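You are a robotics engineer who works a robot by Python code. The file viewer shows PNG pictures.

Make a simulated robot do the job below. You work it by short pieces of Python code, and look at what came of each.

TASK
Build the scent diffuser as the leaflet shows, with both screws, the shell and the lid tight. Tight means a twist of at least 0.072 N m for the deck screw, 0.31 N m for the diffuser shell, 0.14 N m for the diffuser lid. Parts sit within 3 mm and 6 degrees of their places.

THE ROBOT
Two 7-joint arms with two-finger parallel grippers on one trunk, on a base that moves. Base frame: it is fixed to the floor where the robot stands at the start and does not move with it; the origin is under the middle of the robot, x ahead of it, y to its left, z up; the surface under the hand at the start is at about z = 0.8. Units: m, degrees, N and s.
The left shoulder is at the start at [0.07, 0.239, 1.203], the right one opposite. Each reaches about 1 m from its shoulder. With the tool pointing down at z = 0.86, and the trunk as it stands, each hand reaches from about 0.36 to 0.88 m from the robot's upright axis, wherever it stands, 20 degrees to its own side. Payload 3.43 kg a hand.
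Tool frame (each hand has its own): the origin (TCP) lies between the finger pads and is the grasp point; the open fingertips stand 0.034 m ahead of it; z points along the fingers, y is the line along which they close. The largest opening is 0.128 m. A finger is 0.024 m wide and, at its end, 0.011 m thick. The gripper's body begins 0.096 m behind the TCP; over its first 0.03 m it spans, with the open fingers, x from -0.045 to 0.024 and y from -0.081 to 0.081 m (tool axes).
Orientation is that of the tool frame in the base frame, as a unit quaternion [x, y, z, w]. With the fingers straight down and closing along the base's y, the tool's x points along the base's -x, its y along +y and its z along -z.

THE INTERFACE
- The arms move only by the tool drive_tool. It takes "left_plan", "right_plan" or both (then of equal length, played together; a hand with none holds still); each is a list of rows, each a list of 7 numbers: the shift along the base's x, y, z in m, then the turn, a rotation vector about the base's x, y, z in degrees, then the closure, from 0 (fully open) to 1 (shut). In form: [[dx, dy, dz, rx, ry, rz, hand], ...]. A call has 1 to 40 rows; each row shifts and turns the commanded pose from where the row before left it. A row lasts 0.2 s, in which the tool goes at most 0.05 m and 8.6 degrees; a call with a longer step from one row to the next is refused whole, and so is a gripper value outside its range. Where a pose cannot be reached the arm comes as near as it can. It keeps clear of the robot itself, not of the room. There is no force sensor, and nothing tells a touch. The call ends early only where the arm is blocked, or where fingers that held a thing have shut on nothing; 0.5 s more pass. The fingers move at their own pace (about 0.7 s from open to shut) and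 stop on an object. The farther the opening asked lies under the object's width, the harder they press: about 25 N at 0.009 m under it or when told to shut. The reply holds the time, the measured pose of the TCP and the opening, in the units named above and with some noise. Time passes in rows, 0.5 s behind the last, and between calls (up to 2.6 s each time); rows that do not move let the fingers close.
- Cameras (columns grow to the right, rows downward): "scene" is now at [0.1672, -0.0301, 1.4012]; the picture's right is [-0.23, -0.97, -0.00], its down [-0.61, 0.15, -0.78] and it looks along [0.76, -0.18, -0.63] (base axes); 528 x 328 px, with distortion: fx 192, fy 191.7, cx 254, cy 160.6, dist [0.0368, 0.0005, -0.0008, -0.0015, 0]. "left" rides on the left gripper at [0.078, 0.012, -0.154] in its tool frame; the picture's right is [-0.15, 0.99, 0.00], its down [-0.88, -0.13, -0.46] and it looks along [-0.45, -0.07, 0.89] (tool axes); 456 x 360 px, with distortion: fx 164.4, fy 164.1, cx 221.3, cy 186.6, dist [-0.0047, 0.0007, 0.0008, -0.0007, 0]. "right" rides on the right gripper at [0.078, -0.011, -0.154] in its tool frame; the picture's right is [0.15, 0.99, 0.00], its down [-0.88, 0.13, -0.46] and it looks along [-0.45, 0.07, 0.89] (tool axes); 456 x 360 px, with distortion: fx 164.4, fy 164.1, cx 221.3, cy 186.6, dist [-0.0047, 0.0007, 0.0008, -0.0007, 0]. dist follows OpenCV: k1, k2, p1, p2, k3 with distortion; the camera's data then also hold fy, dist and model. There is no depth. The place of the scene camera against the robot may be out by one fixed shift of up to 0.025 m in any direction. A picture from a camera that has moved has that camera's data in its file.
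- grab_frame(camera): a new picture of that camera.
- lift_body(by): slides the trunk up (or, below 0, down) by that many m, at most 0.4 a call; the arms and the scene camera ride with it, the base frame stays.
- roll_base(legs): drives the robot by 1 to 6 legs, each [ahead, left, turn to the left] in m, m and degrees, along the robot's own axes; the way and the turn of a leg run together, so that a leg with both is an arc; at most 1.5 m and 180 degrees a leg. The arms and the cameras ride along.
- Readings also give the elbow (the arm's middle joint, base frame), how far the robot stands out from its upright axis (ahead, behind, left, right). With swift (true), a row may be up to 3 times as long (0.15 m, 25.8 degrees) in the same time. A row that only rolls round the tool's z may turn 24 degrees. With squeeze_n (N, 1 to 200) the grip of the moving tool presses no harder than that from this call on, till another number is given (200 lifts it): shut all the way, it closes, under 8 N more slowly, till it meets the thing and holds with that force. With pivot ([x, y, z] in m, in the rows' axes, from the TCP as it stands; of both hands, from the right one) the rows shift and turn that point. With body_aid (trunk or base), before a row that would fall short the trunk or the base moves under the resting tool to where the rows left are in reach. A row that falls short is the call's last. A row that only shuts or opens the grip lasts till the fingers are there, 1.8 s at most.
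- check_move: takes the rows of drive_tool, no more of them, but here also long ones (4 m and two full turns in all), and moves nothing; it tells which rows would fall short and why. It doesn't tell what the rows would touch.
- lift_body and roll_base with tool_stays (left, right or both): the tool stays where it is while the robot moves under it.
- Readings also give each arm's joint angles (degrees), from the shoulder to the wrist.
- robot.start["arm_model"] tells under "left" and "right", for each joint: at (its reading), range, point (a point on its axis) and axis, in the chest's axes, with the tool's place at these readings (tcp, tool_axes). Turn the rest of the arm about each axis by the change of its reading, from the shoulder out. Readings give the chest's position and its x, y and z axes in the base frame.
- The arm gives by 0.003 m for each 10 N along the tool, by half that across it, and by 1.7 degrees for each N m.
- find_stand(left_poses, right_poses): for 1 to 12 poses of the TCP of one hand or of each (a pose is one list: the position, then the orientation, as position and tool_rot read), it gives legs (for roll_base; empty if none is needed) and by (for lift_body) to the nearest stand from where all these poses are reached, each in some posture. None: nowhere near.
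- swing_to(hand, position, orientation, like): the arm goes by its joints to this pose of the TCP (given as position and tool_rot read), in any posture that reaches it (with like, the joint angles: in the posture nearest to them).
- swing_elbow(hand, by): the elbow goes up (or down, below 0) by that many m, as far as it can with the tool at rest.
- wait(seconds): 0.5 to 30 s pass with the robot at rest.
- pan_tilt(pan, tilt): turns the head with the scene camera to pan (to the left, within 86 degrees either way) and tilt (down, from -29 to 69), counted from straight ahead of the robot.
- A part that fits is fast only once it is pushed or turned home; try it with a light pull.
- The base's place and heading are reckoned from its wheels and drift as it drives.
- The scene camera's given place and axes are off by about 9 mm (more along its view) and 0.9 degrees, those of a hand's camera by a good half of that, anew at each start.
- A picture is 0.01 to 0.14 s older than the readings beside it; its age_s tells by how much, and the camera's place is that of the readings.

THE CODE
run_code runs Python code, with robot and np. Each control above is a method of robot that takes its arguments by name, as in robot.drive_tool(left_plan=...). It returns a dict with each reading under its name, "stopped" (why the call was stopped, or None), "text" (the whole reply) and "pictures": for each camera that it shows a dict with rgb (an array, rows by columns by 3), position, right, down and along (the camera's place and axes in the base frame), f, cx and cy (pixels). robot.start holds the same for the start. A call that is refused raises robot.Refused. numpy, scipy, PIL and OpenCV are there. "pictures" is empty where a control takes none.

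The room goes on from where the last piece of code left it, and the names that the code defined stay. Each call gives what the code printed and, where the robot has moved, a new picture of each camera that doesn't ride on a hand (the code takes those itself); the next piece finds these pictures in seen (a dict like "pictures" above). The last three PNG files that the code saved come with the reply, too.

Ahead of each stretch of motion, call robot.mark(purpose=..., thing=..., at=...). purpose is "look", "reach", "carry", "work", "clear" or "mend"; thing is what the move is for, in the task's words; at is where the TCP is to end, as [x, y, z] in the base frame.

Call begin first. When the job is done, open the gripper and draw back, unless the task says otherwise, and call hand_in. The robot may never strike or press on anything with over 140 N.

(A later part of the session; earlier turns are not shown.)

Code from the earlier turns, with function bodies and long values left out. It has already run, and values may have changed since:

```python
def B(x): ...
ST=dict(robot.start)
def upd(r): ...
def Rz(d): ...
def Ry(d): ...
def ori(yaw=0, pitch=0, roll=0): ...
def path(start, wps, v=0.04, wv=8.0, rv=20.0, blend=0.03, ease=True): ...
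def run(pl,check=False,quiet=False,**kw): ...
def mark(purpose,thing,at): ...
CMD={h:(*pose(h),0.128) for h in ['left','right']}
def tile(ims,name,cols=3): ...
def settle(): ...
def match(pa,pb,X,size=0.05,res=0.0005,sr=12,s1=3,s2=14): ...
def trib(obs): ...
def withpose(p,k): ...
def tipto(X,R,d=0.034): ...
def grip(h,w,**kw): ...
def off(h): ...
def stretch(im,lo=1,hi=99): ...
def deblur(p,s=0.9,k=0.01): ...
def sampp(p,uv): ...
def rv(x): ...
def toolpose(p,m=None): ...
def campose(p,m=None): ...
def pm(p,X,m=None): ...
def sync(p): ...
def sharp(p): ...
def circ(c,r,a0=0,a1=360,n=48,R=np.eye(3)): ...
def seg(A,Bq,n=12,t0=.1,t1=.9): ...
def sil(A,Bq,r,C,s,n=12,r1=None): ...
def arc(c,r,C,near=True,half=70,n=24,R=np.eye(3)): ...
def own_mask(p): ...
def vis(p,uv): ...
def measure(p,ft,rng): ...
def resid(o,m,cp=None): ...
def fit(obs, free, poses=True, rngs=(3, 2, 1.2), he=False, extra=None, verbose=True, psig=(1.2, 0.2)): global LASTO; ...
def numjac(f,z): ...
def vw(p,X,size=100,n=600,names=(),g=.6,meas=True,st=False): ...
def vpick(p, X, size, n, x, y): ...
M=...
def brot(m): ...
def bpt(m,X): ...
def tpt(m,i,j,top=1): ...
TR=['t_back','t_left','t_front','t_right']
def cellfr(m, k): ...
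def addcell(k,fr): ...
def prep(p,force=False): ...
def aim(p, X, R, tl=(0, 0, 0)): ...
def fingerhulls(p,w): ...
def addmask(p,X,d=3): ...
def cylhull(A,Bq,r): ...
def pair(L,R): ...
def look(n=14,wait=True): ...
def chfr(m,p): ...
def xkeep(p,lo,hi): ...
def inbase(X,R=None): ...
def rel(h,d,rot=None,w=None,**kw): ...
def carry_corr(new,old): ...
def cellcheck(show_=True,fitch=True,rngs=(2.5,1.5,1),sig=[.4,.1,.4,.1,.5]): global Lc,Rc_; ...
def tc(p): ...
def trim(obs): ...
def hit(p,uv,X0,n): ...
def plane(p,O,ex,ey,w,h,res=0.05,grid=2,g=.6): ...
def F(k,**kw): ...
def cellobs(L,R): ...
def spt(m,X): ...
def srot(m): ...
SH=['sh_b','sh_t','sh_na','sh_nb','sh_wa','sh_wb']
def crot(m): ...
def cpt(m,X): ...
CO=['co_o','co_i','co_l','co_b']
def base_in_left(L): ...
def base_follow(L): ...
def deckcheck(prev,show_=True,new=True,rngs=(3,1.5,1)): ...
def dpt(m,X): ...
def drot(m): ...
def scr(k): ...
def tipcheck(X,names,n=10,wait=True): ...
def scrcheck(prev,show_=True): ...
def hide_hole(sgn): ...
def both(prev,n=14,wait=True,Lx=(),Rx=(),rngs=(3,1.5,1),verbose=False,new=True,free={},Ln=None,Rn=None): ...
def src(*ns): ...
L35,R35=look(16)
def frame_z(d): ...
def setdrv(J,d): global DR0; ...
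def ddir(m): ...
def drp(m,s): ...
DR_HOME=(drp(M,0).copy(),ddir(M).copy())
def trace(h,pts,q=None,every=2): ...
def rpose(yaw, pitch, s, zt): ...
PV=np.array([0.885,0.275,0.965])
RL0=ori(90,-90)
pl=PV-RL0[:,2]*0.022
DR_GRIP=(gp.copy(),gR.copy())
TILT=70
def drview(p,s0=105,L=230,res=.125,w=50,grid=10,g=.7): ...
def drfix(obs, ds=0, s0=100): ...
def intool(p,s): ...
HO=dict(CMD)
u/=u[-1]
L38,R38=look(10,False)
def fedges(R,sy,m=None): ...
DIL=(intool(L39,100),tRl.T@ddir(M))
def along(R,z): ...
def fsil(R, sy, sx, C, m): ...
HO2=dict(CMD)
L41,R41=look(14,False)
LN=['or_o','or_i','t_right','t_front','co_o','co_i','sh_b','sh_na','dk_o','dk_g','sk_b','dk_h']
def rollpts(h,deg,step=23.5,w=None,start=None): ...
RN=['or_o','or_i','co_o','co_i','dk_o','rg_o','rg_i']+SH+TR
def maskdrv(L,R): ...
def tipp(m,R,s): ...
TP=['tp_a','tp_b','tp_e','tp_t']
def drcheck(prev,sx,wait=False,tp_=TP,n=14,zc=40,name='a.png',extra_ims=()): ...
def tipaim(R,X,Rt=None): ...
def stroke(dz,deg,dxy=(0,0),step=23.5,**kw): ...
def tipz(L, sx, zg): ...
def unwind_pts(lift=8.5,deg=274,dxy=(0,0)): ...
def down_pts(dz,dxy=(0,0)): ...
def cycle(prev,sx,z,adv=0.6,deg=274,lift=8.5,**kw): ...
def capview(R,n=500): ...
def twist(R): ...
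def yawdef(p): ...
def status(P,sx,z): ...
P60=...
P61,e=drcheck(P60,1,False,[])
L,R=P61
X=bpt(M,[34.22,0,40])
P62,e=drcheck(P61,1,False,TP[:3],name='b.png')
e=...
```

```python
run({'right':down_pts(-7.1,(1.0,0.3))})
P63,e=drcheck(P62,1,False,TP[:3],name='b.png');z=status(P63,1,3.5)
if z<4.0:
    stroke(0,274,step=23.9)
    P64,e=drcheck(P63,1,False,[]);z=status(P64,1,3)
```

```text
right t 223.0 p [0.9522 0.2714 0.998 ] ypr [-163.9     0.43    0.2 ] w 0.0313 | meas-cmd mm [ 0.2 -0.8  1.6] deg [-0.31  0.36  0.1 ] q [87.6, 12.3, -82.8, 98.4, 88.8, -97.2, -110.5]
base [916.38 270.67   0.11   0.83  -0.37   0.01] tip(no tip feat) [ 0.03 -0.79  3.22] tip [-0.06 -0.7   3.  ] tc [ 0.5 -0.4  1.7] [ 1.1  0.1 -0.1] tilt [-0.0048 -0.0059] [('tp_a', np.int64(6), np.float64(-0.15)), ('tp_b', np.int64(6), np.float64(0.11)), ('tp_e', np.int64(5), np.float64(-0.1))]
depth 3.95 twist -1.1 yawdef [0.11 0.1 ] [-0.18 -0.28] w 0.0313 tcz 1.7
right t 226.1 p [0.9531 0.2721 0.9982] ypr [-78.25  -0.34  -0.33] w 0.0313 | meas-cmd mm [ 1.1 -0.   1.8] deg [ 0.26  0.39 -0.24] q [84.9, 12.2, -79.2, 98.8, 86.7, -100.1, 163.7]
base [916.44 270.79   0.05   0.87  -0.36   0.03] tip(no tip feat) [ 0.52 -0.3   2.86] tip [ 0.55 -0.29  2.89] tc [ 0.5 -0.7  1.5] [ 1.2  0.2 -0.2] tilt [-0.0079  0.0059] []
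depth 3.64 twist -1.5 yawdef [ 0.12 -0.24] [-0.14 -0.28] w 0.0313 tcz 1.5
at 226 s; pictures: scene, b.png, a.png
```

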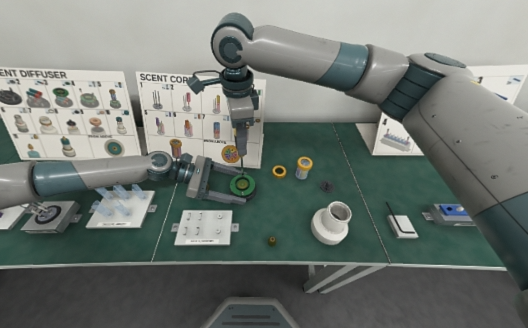

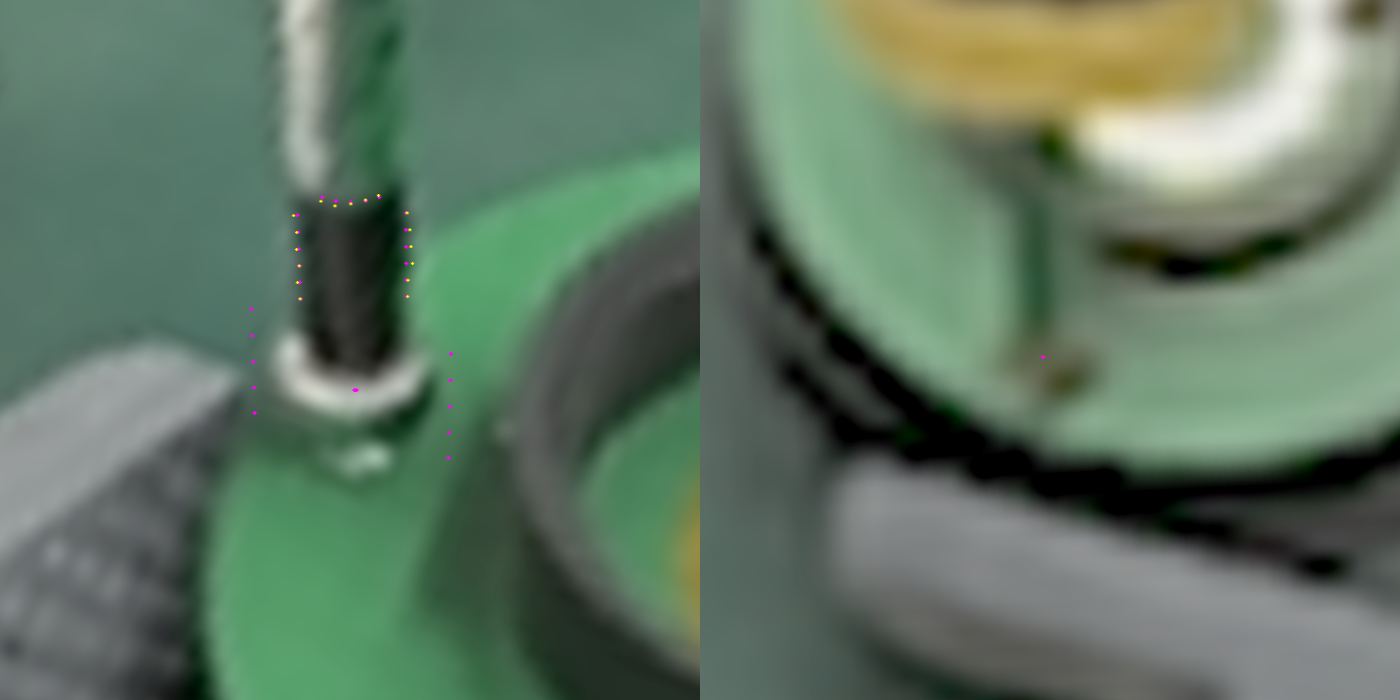

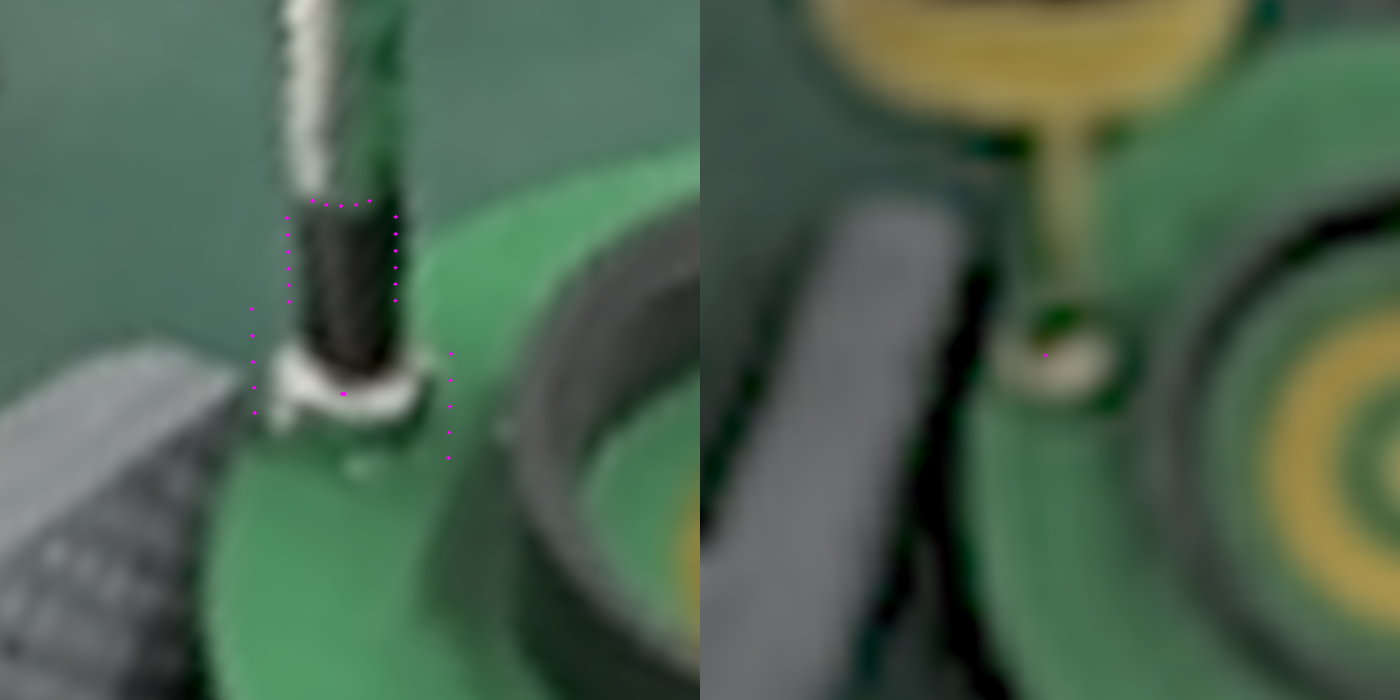

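```python
P=P64;HIST=[]
for i in range(3):
    P,z=cycle(P,1,z,adv=0.9 if i==0 else 0.6);HIST.append(P)
    status(P,1,z)
    if yawdef(P[1])[1]>0.5 or yawdef(P[0])[0]<-0.35 or tc(P[1])[2]>3.3: break
tile([vw(Pq[0],bpt(M,[34.22,0,38]),30,450,[bpt(M,circ([34.22,0,33.44],4.5,n=24)[0])],g=.8) for Pq in [P64]+HIST],'b.png',4)
```

```text
base [916.45 270.8    0.12   0.87  -0.4   -0.04] tip(no tip feat) [0.44 0.3  9.84] tip [0.33 0.46 9.64] tc [-0.3  0.9 -0.1] [ 1.2  0.2 -0.1] tilt [ 0.0025 -0.0052] [('tp_a', np.int64(6), np.float64(-0.11)), ('tp_b', np.int64(6), np.float64(0.11)), ('tp_e', np.int64(5), np.float64(0.02)), ('tp_t', np.int64(3), np.float64(-0.25))]
right t 233.1 p [0.952  0.2734 0.9961] ypr [-77.73   0.27  -0.44] w 0.0313 | meas-cmd mm [-0.1  1.3  0.6] deg [-0.35  0.37  0.27] q [86.6, 12.1, -81.7, 98.6, 87.9, -98.2, 163.6]
base [916.61 270.85   0.09   0.85  -0.35   0.06] tip(no tip feat) [ 0.32 -0.39  2.01] tip [-0.1  -0.47  2.01] tc [-0.3  0.9  1.6] [ 1.4  0.3 -0.1] tilt [-0.0059 -0.0044] [('tp_a', np.int64(6), np.float64(-0.22)), ('tp_b', np.int64(6), np.float64(0.0)), ('tp_e', np.int64(5), np.float64(0.02))]
corr [0. 0.] depth 2.73
depth 2.73 twist -1.5 yawdef [0.71 0.27] [-0.16 -0.19] w 0.0313 tcz 1.6
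base [916.41 270.82   0.05   0.89  -0.39  -0.04] tip(no tip feat) [-0.03 -0.59  9.12] tip [ 0.07 -0.43  8.97] tc [ 0.  -0.4  0. ] [ 1.1  0.2 -0.2] tilt [-0.0015 -0.003 ] [('tp_a', np.int64(6), np.float64(-0.15)), ('tp_b', np.int64(6), np.float64(0.16)), ('tp_e', np.int64(4), np.float64(0.03)), ('tp_t', np.int64(3), np.float64(-0.25))]
right t 240.1 p [0.9531 0.2737 0.9961] ypr [-78.09   0.27  -0.44] w 0.0313 | meas-cmd mm [1.1 1.2 1.2] deg [-0.35  0.37 -0.09] q [84.7, 11.8, -79.2, 98.6, 86.3, -100.6, 163.7]
base [916.64 270.96   0.11   0.86  -0.33   0.05] tip(no tip feat) [ 0.45 -0.3   1.17] tip [ 0.02 -0.41  1.39] tc [-0.3  0.4  1.6] [ 1.4  0.3 -0.1] tilt [-0.0051 -0.0031] [('tp_a', np.int64(6), np.float64(-0.23)), ('tp_b', np.int64(6), np.float64(0.03)), ('tp_e', np.int64(5), np.float64(-0.02))]
corr [0.   0.41] depth 2.03
depth 2.03 twist -1.5 yawdef [ 0.13 -0.09] [-0.15 -0.19] w 0.0313 tcz 1.6
base [916.37 270.75   0.08   0.89  -0.39  -0.04] tip(no tip feat) [0.55 0.46 7.62] tip [0.64 0.64 7.48] tc [ 0.1  0.7 -0.8] [ 1.1  0.1 -0.1] tilt [ 0.0015 -0.0058] [('tp_a', np.int64(6), np.float64(-0.08)), ('tp_b', np.int64(6), np.float64(0.19)), ('tp_e', np.int64(5), np.float64(0.0)), ('tp_t', np.int64(3), np.float64(-0.17))]
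right t 247.1 p [0.9522 0.2722 0.9951] ypr [-78.09   0.04  -0.16] w 0.0313 | meas-cmd mm [ 0.6 -0.3  0.8] deg [-0.07  0.15 -0.09] q [86.3, 12.4, -81.4, 99.1, 87.6, -98.2, 164.0]
base [916.57 270.82   0.06   0.86  -0.37   0.07] tip(no tip feat) [ 0.43 -0.42  0.83] tip [ 0.11 -0.47  0.75] tc [-0.  -0.3  1.5] [ 1.4  0.2 -0.1] tilt [-0.0036  0.0003] [('tp_a', np.int64(6), np.float64(-0.24)), ('tp_b', np.int64(6), np.float64(0.02)), ('tp_e', np.int64(5), np.float64(0.08))]
corr [-0.48  0.  ] depth 1.12
depth 1.12 twist -1.5 yawdef [ 0.21 -0.09] [-0.15 -0.22] w 0.0313 tcz 1.5
at 247 s; pictures: scene, a.png, b.png
```

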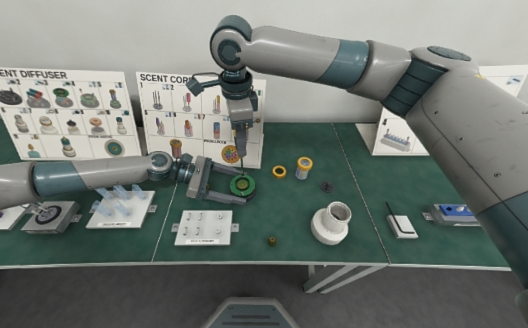

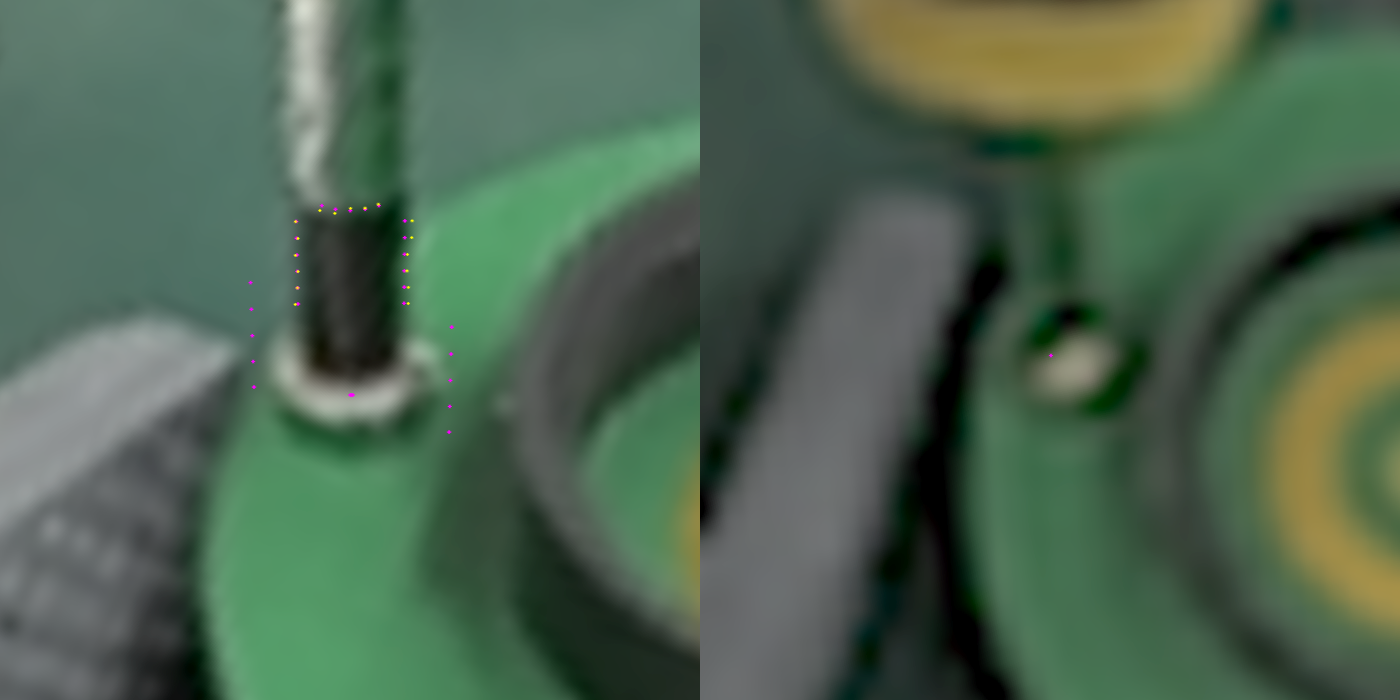

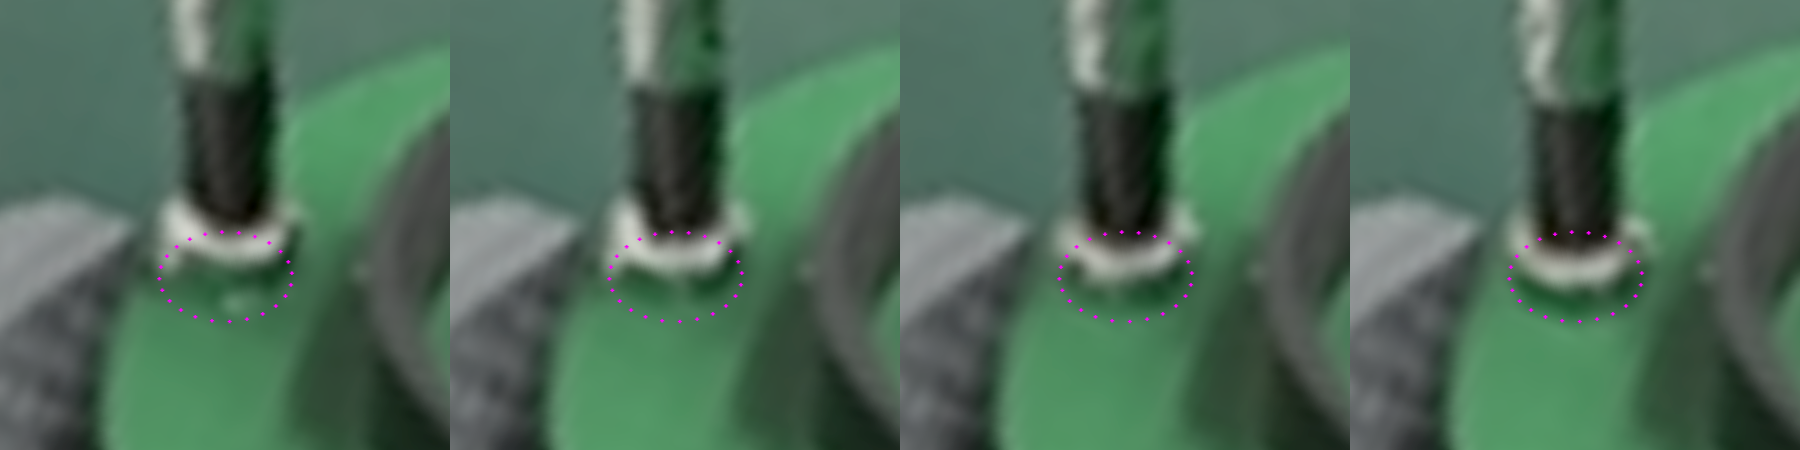

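```python
P,z=cycle(P,1,z,adv=1.0,deg=94,squeeze_n=14);status(P,1,z)
def tight(P): return yawdef(P[1])[1]>0.65 or yawdef(P[0])[0]<-0.36
n=0
while not tight(P) and n<4 and abs(twist(P[1])+1.5)<4 and tc(P[1])[2]<3.6:
    stroke(0,36,step=18);n+=1
    P,e=drcheck(P,1,False,TP[:3],zc=38);z=status(P,1,z)
tile([capview(P[1])],'b.png',1)
```

```text
base [916.47 270.79   0.08   0.87  -0.35  -0.04] tip(no tip feat) [0.25 0.47 7.33] tip [0.44 0.62 7.17] tc [ 0.1  0.6 -0.5] [ 1.1  0.2 -0.1] tilt [ 0.0037 -0.0056] [('tp_a', np.int64(6), np.float64(-0.1)), ('tp_b', np.int64(6), np.float64(0.11)), ('tp_e', np.int64(5), np.float64(0.04)), ('tp_t', np.int64(3), np.float64(-0.12))]
right t 252.4 p [0.952  0.2721 0.9968] ypr [101.92  -0.37   0.5 ] w 0.0316 | meas-cmd mm [ 0.8 -0.4  3.5] deg [-0.46  0.41 -0.09] q [86.8, 12.2, -82.0, 98.7, 88.0, -98.1, -16.1]
base [916.68 270.84   0.1    0.85  -0.38   0.06] tip(no tip feat) [-0.14 -0.26  0.45] tip [-0.23 -0.26  0.55] tc [ 0.1 -1.3  2.3] [ 1.4  0.3 -0.1] tilt [-0.004  -0.0066] [('tp_a', np.int64(6), np.float64(-0.17)), ('tp_b', np.int64(6), np.float64(0.08)), ('tp_e', np.int64(5), np.float64(0.04))]
corr [-0.35  0.  ] depth 1.23
depth 1.23 twist -1.1 yawdef [ 0.25 -0.09] [-0.16 -0.31] w 0.0316 tcz 2.3
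right t 253.4 p [0.9524 0.2722 0.9968] ypr [66.6  -0.39  0.34] w 0.0316 | meas-cmd mm [ 1.2 -0.4  3.5] deg [-0.22  0.46  0.6 ] q [86.5, 12.2, -81.6, 98.5, 87.9, -98.3, 19.2]
base [916.68 271.08   0.07   0.72  -0.38   0.09] tip(no tip feat) [0.53 0.14 0.64] tip [0.27 0.12 0.74] tc [ 0.3 -0.5  2.4] [ 1.5  0.5 -0.1] tilt [-0.0062 -0.007 ] [('tp_a', np.int64(6), np.float64(-0.09)), ('tp_e', np.int64(5), np.float64(0.03))]
depth 1.00 twist -0.8 yawdef [0.94 0.6 ] [-0.29 -0.36] w 0.0316 tcz 2.4
right t 254.3 p [0.9524 0.273  0.9942] ypr [30.78 -0.23 -0.01] w 0.0316 | meas-cmd mm [1.2 0.5 0.9] deg [-0.13  0.19  0.78] q [86.4, 12.2, -81.4, 98.7, 87.6, -98.4, 55.0]
base [916.27 271.32  -0.09   0.52  -0.41   0.02] tip(no tip feat) [2.   0.45 0.41] tip [1.91 0.37 0.62] tc [0.5 0.2 2.2] [ 1.1  0.7 -0.3] tilt [-0.0023 -0.0051] [('tp_a', np.int64(1), np.float64(-0.84)), ('tp_b', np.int64(2), np.float64(-0.55)), ('tp_e', np.int64(4), np.float64(0.24))]
depth 1.02 twist -0.4 yawdef [1.26 0.78] [-0.49 -0.58] w 0.0316 tcz 2.2
at 254 s; pictures: scene, a.png, b.png
```

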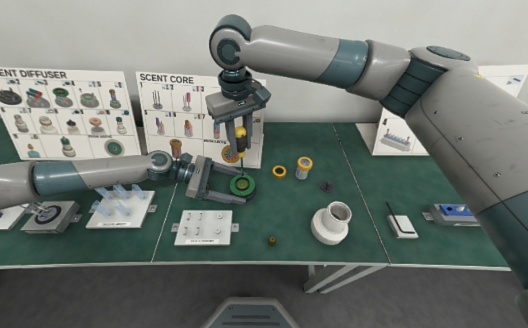

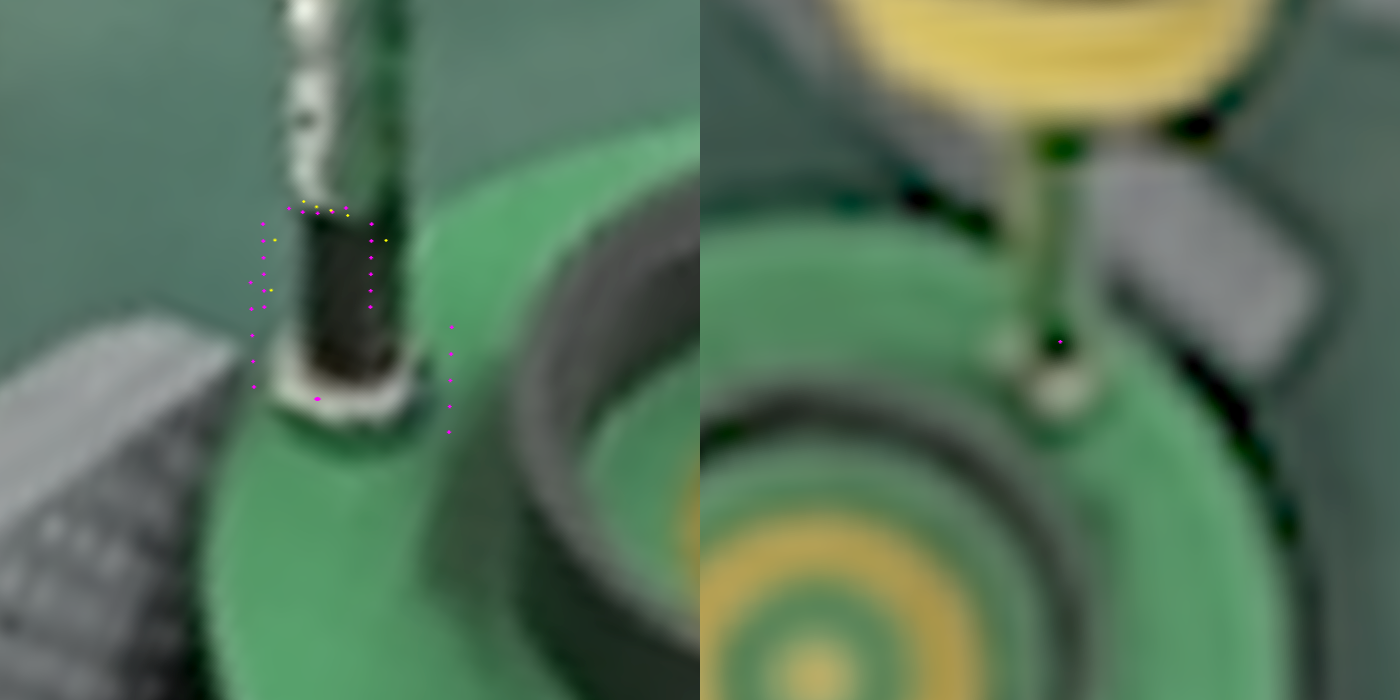

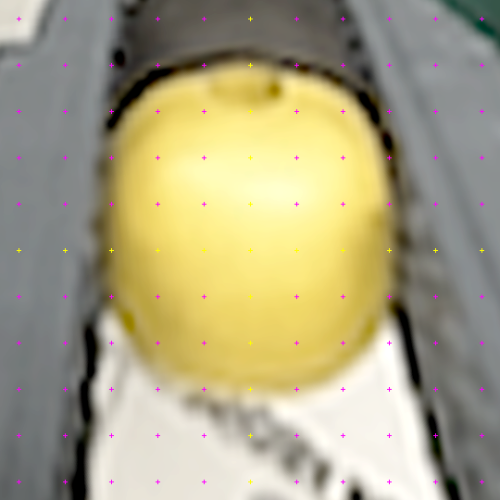

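```python
P70=P
p,R,w=CMD['right'];tr=HO2['right'];tl=HO2['left']
mark('carry','screwdriver',tr[0])
pR=[(p+[0,0,0.004],R@rv([0,0,-1.5]),w),(p+[0,0,0.016],R@rv([0,0,-1.5]),w)]
pR+=path(pR[-1],[(p+[-0.02,0,0.04],ori(25)),(tr[0],tr[1])],v=0.02)
LHOLD=CMD['left']
pL=[LHOLD]+[(LHOLD[0],LHOLD[1],0.108)]*2
pL+=path(pL[-1],[(LHOLD[0]+[0,0.004,0.06],None,0.108),(tl[0],tl[1],0.05)],v=0.035)
print(len(pL),len(pR))
run({'left':pL,'right':pR},squeeze_n=200);print(B(ST['left_elbow']))
L71,R71=look(12,False);carry_corr((L71,R71),(L41,R41));pair(L71,R71)
LNH=['or_o','co_o','co_i','sh_b','sh_t','sh_na','sh_nb','dk_o'];RNH=['or_o','or_i','co_o','co_i','dk_o']+TR+SH
fit([(L71,LNH),(R71,RNH)],{},rngs=(3,2,1.2))
tp,tR=toolpose(R71);setdrv(tp+tR[:,2]*62,-tR[:,2])
print([intool(L71,s).round(1) for s in(0,80,100)])
tile([drview(p,80,L=180,res=.1) for p in(L71,)],'a.png',1)
```

```text
9 7
left t 256.6 p [0.8866 0.2979 0.9648] ypr [153.91 -89.84  64.09] w 0.0502 | meas-cmd mm [1.3 0.9 0.7] deg [ 0.07  0.15 -0.17] q [38.8, 50.2, -61.2, 113.0, 147.5, -35.1, 89.0]
right t 256.6 p [0.8872 0.2772 1.0479] ypr [10.09 -0.5  -0.83] w 0.0314 | meas-cmd mm [1.1 0.8 1.3] deg [-0.14  0.13 -0.05] q [94.0, 12.0, -82.8, 108.5, 96.5, -97.1, 86.7]
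[0.6693 0.7881 0.9893]
P205 [-0.06  0.31 -0.92  0.15 -0.05 -0.02] +- [0.84 1.15 0.85 0.15 0.19 0.15]
P206 [-0.04  1.57 -1.27 -0.23  0.06  0.01] +- [0.33 0.41 0.23 0.08 0.07 0.03]
P205 left or_o:0/0.00 co_o:0/0.00 co_i:0/0.00 sh_b:0/0.00 sh_t:24/0.14 sh_na:12/0.02 sh_nb:0/0.00 dk_o:0/0.00
P206 right or_o:24/0.06 or_i:24/0.08 co_o:30/0.07 co_i:20/0.18 dk_o:17/0.45 t_back:20/0.05 t_left:13/0.08 t_front:20/0.07 t_right:13/0.06 sh_b:30/0.07 sh_t:15/0.42 sh_na:9/0.08 sh_nb:11/0.35 sh_wa:12/0.04 sh_wb:12/0.06
[array([-79.1,   0.4,  23. ]), array([ 0.9, -0.1, 21.1]), array([20.8, -0.2, 20.6])]
at 257 s; pictures: scene, a.png
```

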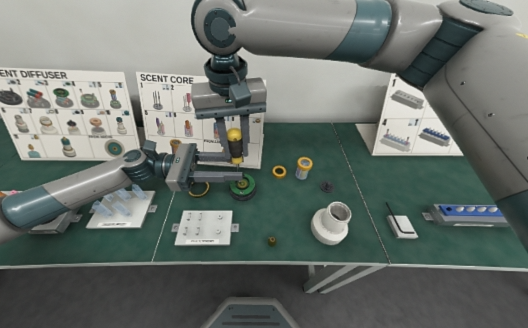

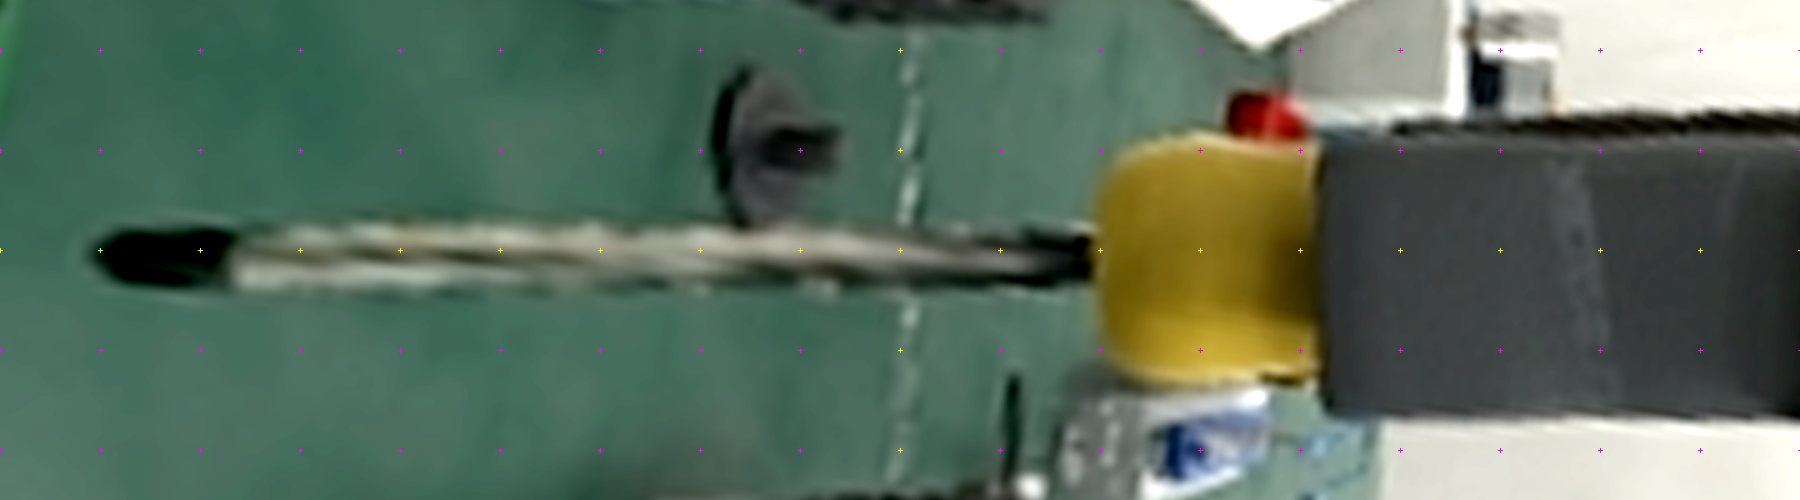

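```python
grip('left',0.0)
assert 0.002<ST['left_width']<0.012
grip('right',0.056)
cp,cR,_=HO['left'];pL=[];pR=[]
for x in 1-u:
    th=TILT*(1-x);pL.append((cp,Ry(-TILT*x)@cR@rv([0,0,-1.2*x]),0.0))
    dd=(Ry(th)@RL0)[:,0];RRx=ori(0,27.8*(1-x))
    pR.append((PV+np.array([0.002,0.001,-0.003])*x+dd*(0.080+0.005*x)-RRx[:,2]*0.0245*(1-x),Rz(10*x**2)@RRx,0.056))
run({'left':pL,'right':pR})
L72,R72=look(10,False);carry_corr((L72,R72),(L38,R38))
tp,tR=toolpose(L72);setdrv(tp+tR@DIL[0],tR@DIL[1])
print([intool(R72,s).round(1) for s in(0,100,156,204)])
tile([drview(p,105) for p in(L72,R72)],'a.png',1)
```

```text
left t 257.3 p [0.8863 0.2977 0.9648] ypr [-161.14  -89.66  109.14] w 0.0048 | meas-cmd mm [1.  0.7 0.7] deg [-0.11  0.32 -0.28] q [38.6, 50.1, -61.1, 113.0, 147.7, -35.3, 89.0]
right t 257.9 p [0.8875 0.2773 1.0482] ypr [10.12 -0.47 -0.94] w 0.0564 | meas-cmd mm [1.4 0.9 1.6] deg [-0.25  0.08 -0.03] q [94.0, 12.0, -82.8, 108.5, 96.4, -97.2, 86.6]
left t 260.2 p [0.8853 0.2985 0.9636] ypr [-179.89  -21.1    90.25] w 0.0048 | meas-cmd mm [-0.1  1.5 -0.5] deg [-0.24  0.1   0.02] q [40.3, 50.9, -62.9, 113.6, 149.6, -34.0, 156.5]
right t 260.2 p [0.9507 0.2741 1.0132] ypr [-0.13 27.62  0.12] w 0.0564 | meas-cmd mm [ 1.9 -0.9 -0.8] deg [ 0.11  0.18 -0.07] q [94.6, 12.5, -91.4, 117.8, 66.8, -94.6, 104.4]
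[array([159.2,   1.4,   5.8]), array([59.8,  3.3, 16.9]), array([ 4.2,  4.4, 23.1]), array([-43.5,   5.3,  28.4])]
at 260 s; pictures: scene, a.png
```

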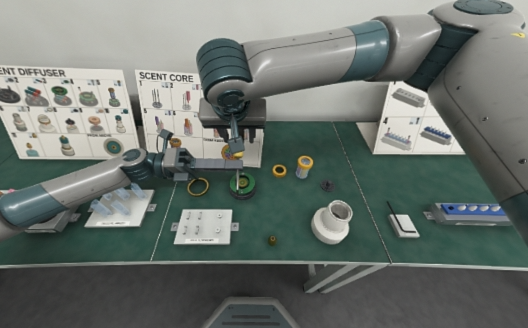

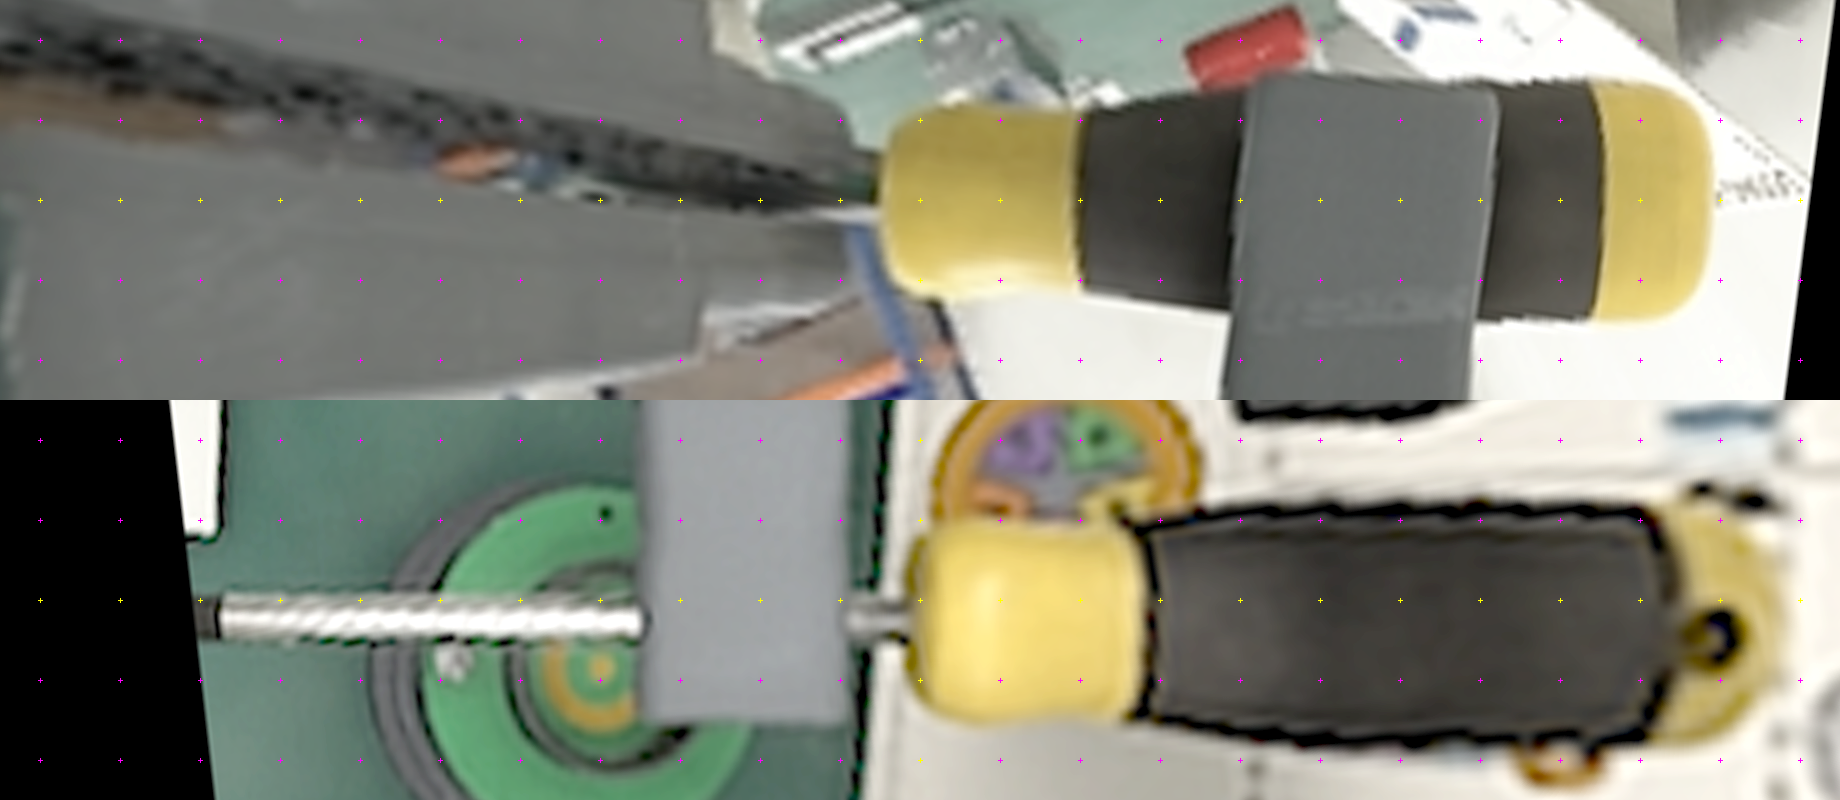

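```python
p,R,_=CMD['right'];p=p+[-0.001,0.0015,0]
run({'right':[(p,R,0.04),(p,R,0.0)]})
assert 0.027<ST['right_width']<0.037
grip('left',0.04)
gp,gR=DR_GRIP
pR=path(CMD['right'],[(p+[0,-0.09,0],None),((1.04,0.07,1.01),ori(-5,15)),(gp+[-0.015,0,0.12],gR),(gp+[0,0,0.02],gR)],v=0.036)
pL=[CMD['left']]*2
pL+=path(CMD['left'],[(pl+[0.01,0.01,-0.005],Ry(35)@ori(90,-80),0.07),(LHOLD[0]+[0,0.006,0.08],LHOLD[1],0.11)])
print(len(pL),len(pR))
mark('carry','screwdriver',gp)
run({'left':pL,'right':pR});print(B(ST['left_elbow']))
L73,R73=look(12,False)
tp,tR=toolpose(R73);d=-(tR@[np.sin(np.radians(96.5)),0,np.cos(np.radians(96.5))]);setdrv(tp+tR[:,2]*23.5-59*d,d)
print([drp(M,s).round(1) for s in(0,100,159,204)],DR_HOME)
tile([drview(p,105) for p in(L73,R73)],'a.png',1)
```

```text
right t 261.1 p [0.949  0.2762 1.0142] ypr [-0.15 27.79  0.06] w 0.0329 | meas-cmd mm [ 1.3 -0.3  0.2] deg [ 0.05  0.01 -0.13] q [94.6, 12.3, -91.4, 117.9, 66.7, -94.8, 104.7]
left t 261.7 p [0.8859 0.2986 0.9636] ypr [-179.89  -21.1    90.25] w 0.0398 | meas-cmd mm [ 0.5  1.6 -0.5] deg [-0.24  0.1   0.02] q [40.2, 50.8, -62.8, 113.4, 149.8, -34.3, 156.3]
13 16
left t 266.2 p [0.9154 0.2997 0.906 ] ypr [ 90.7  -65.14   0.76] w 0.11 | meas-cmd mm [ 0.3  0.4 -0.7] deg [-0.26  0.33 -0.  ] q [49.3, 48.9, -66.8, 112.5, 110.5, -40.5, 125.6]
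right t 266.2 p [ 1.1996 -0.0087  0.8581] ypr [-18.93  10.06  -0.03] w 0.0329 | meas-cmd mm [ 0.6  0.7 -1.8] deg [0.11 0.05 0.03] q [82.3, 25.7, -93.0, 59.7, 78.6, -74.8, 54.9]
[0.7087 0.7859 1.014 ]
[array([1053.3,   41.4,  825.1]), array([1147.7,    9. ,  831.3]), array([1203.4,  -10.1,  835. ]), array([1245.9,  -24.6,  837.8])] (array([1053.899 ,   40.8991,  807.7376]), array([ 0.9454, -0.3235,  0.0382]))
at 266 s; pictures: scene, a.png
```

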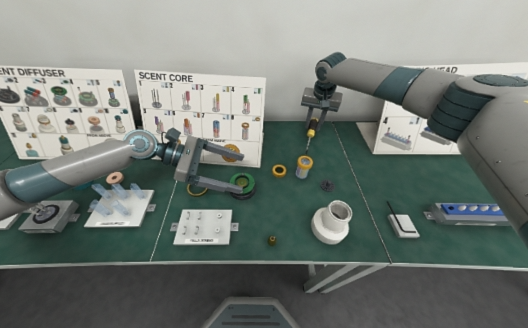

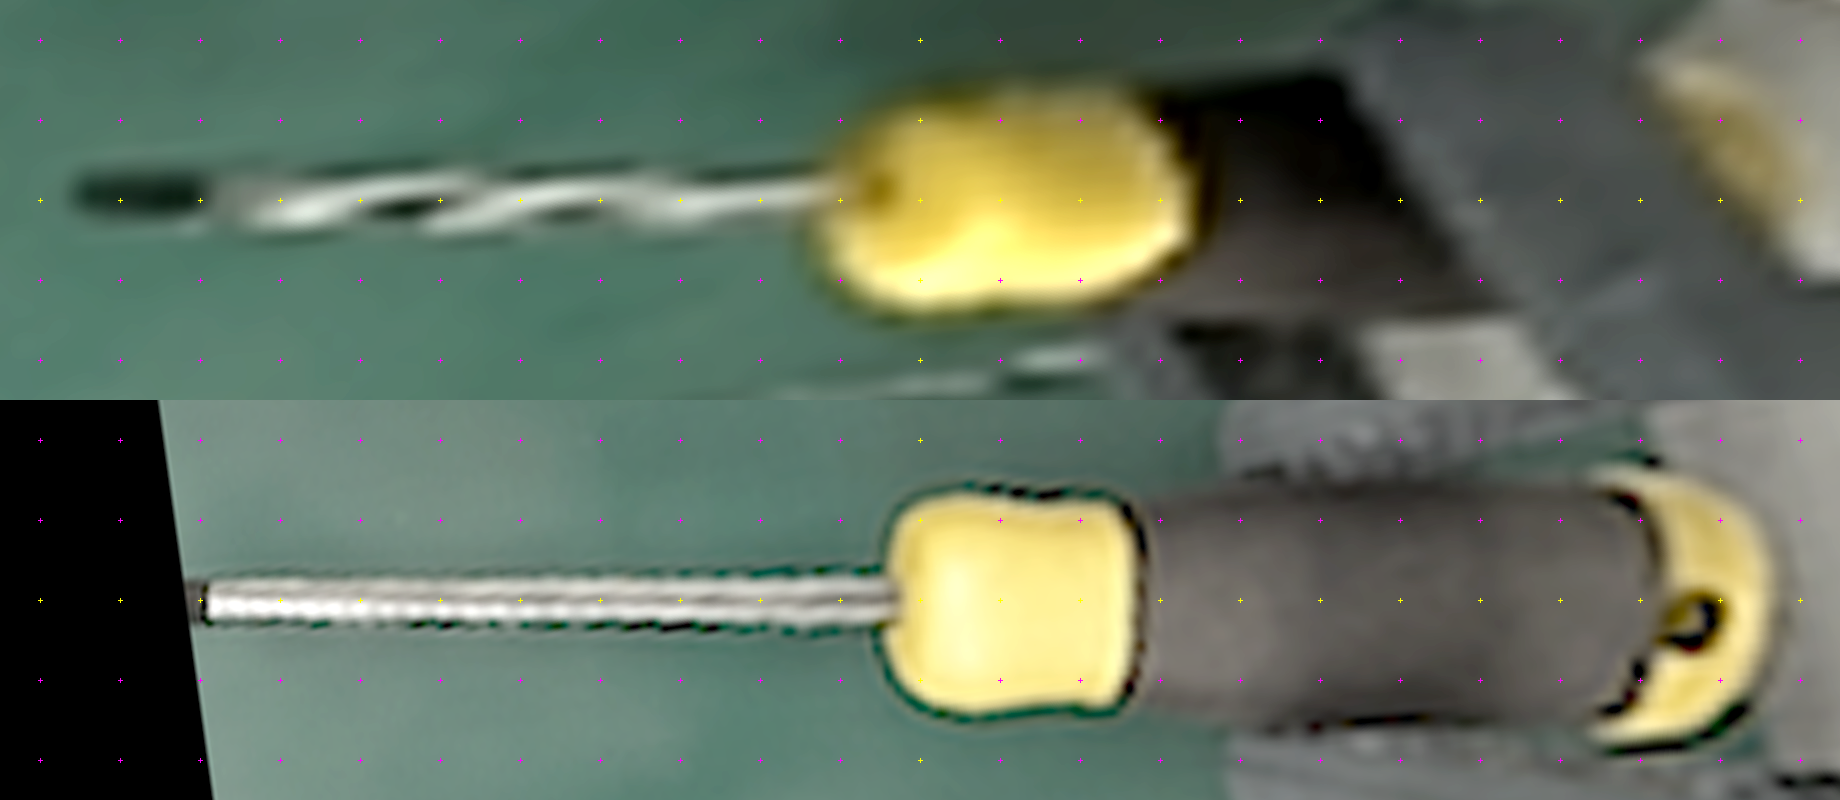

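```python
g2=gp+[0,0,-0.0015]
pR=path(CMD['right'],[(g2,gR)],v=0.01);pR+=[(g2,gR,0.0),(g2,gR,0.046)]
run({'right':pR})
mark('reach','diffuser base',LHOLD[0])
upd(robot.swing_elbow(hand='left',by=0.07));print(B(ST['left_elbow']),ST['t'])
L74,R74=look(12,False)
setdrv(DR_HOME[0]+100*DR_HOME[1],DR_HOME[1])
tile([drview(p,105) for p in(R74,R35)],'a.png',1)
fit([(L74,LN+['sk_o','sk_i','t_back'])],dict(base=[1,1,.1,1,.1,.1]),rngs=(3,2,1.2))
tile([vw(L74,bpt(M,[0,0,30]),110,900,['dk_o','sk_i'],g=.8),vw(L74,cpt(M,[0,0,37]),110,900,CO,g=.8)],'b.png',2)
```

```text
right t 267.7 p [ 1.2014 -0.0088  0.8379] ypr [-18.93  10.06  -0.03] w 0.046 | meas-cmd mm [ 2.5  0.6 -0.5] deg [0.11 0.05 0.03] q [80.6, 25.0, -93.0, 58.1, 77.9, -73.5, 54.3]
[0.7376 0.7955 1.0833] 268.9
base [920.01 271.55  -0.08  -0.12  -0.41   0.04] +- [0.32 0.3  0.1  0.87 0.1  0.1 ]
P211 [-0.46  0.21 -0.18 -0.02 -0.21  0.25] +- [0.42 0.32 0.43 0.1  0.09 0.08]
P211 left or_o:24/0.06 or_i:24/0.10 t_right:3/0.14 t_front:0/0.00 co_o:30/0.11 co_i:20/0.05 sh_b:28/0.11 sh_na:12/0.15 dk_o:36/0.12 dk_g:24/0.14 sk_b:24/0.11 dk_h:1/0.36 sk_o:24/0.31 sk_i:17/0.16 t_back:2/0.20
at 269 s; pictures: scene, a.png, b.png
```

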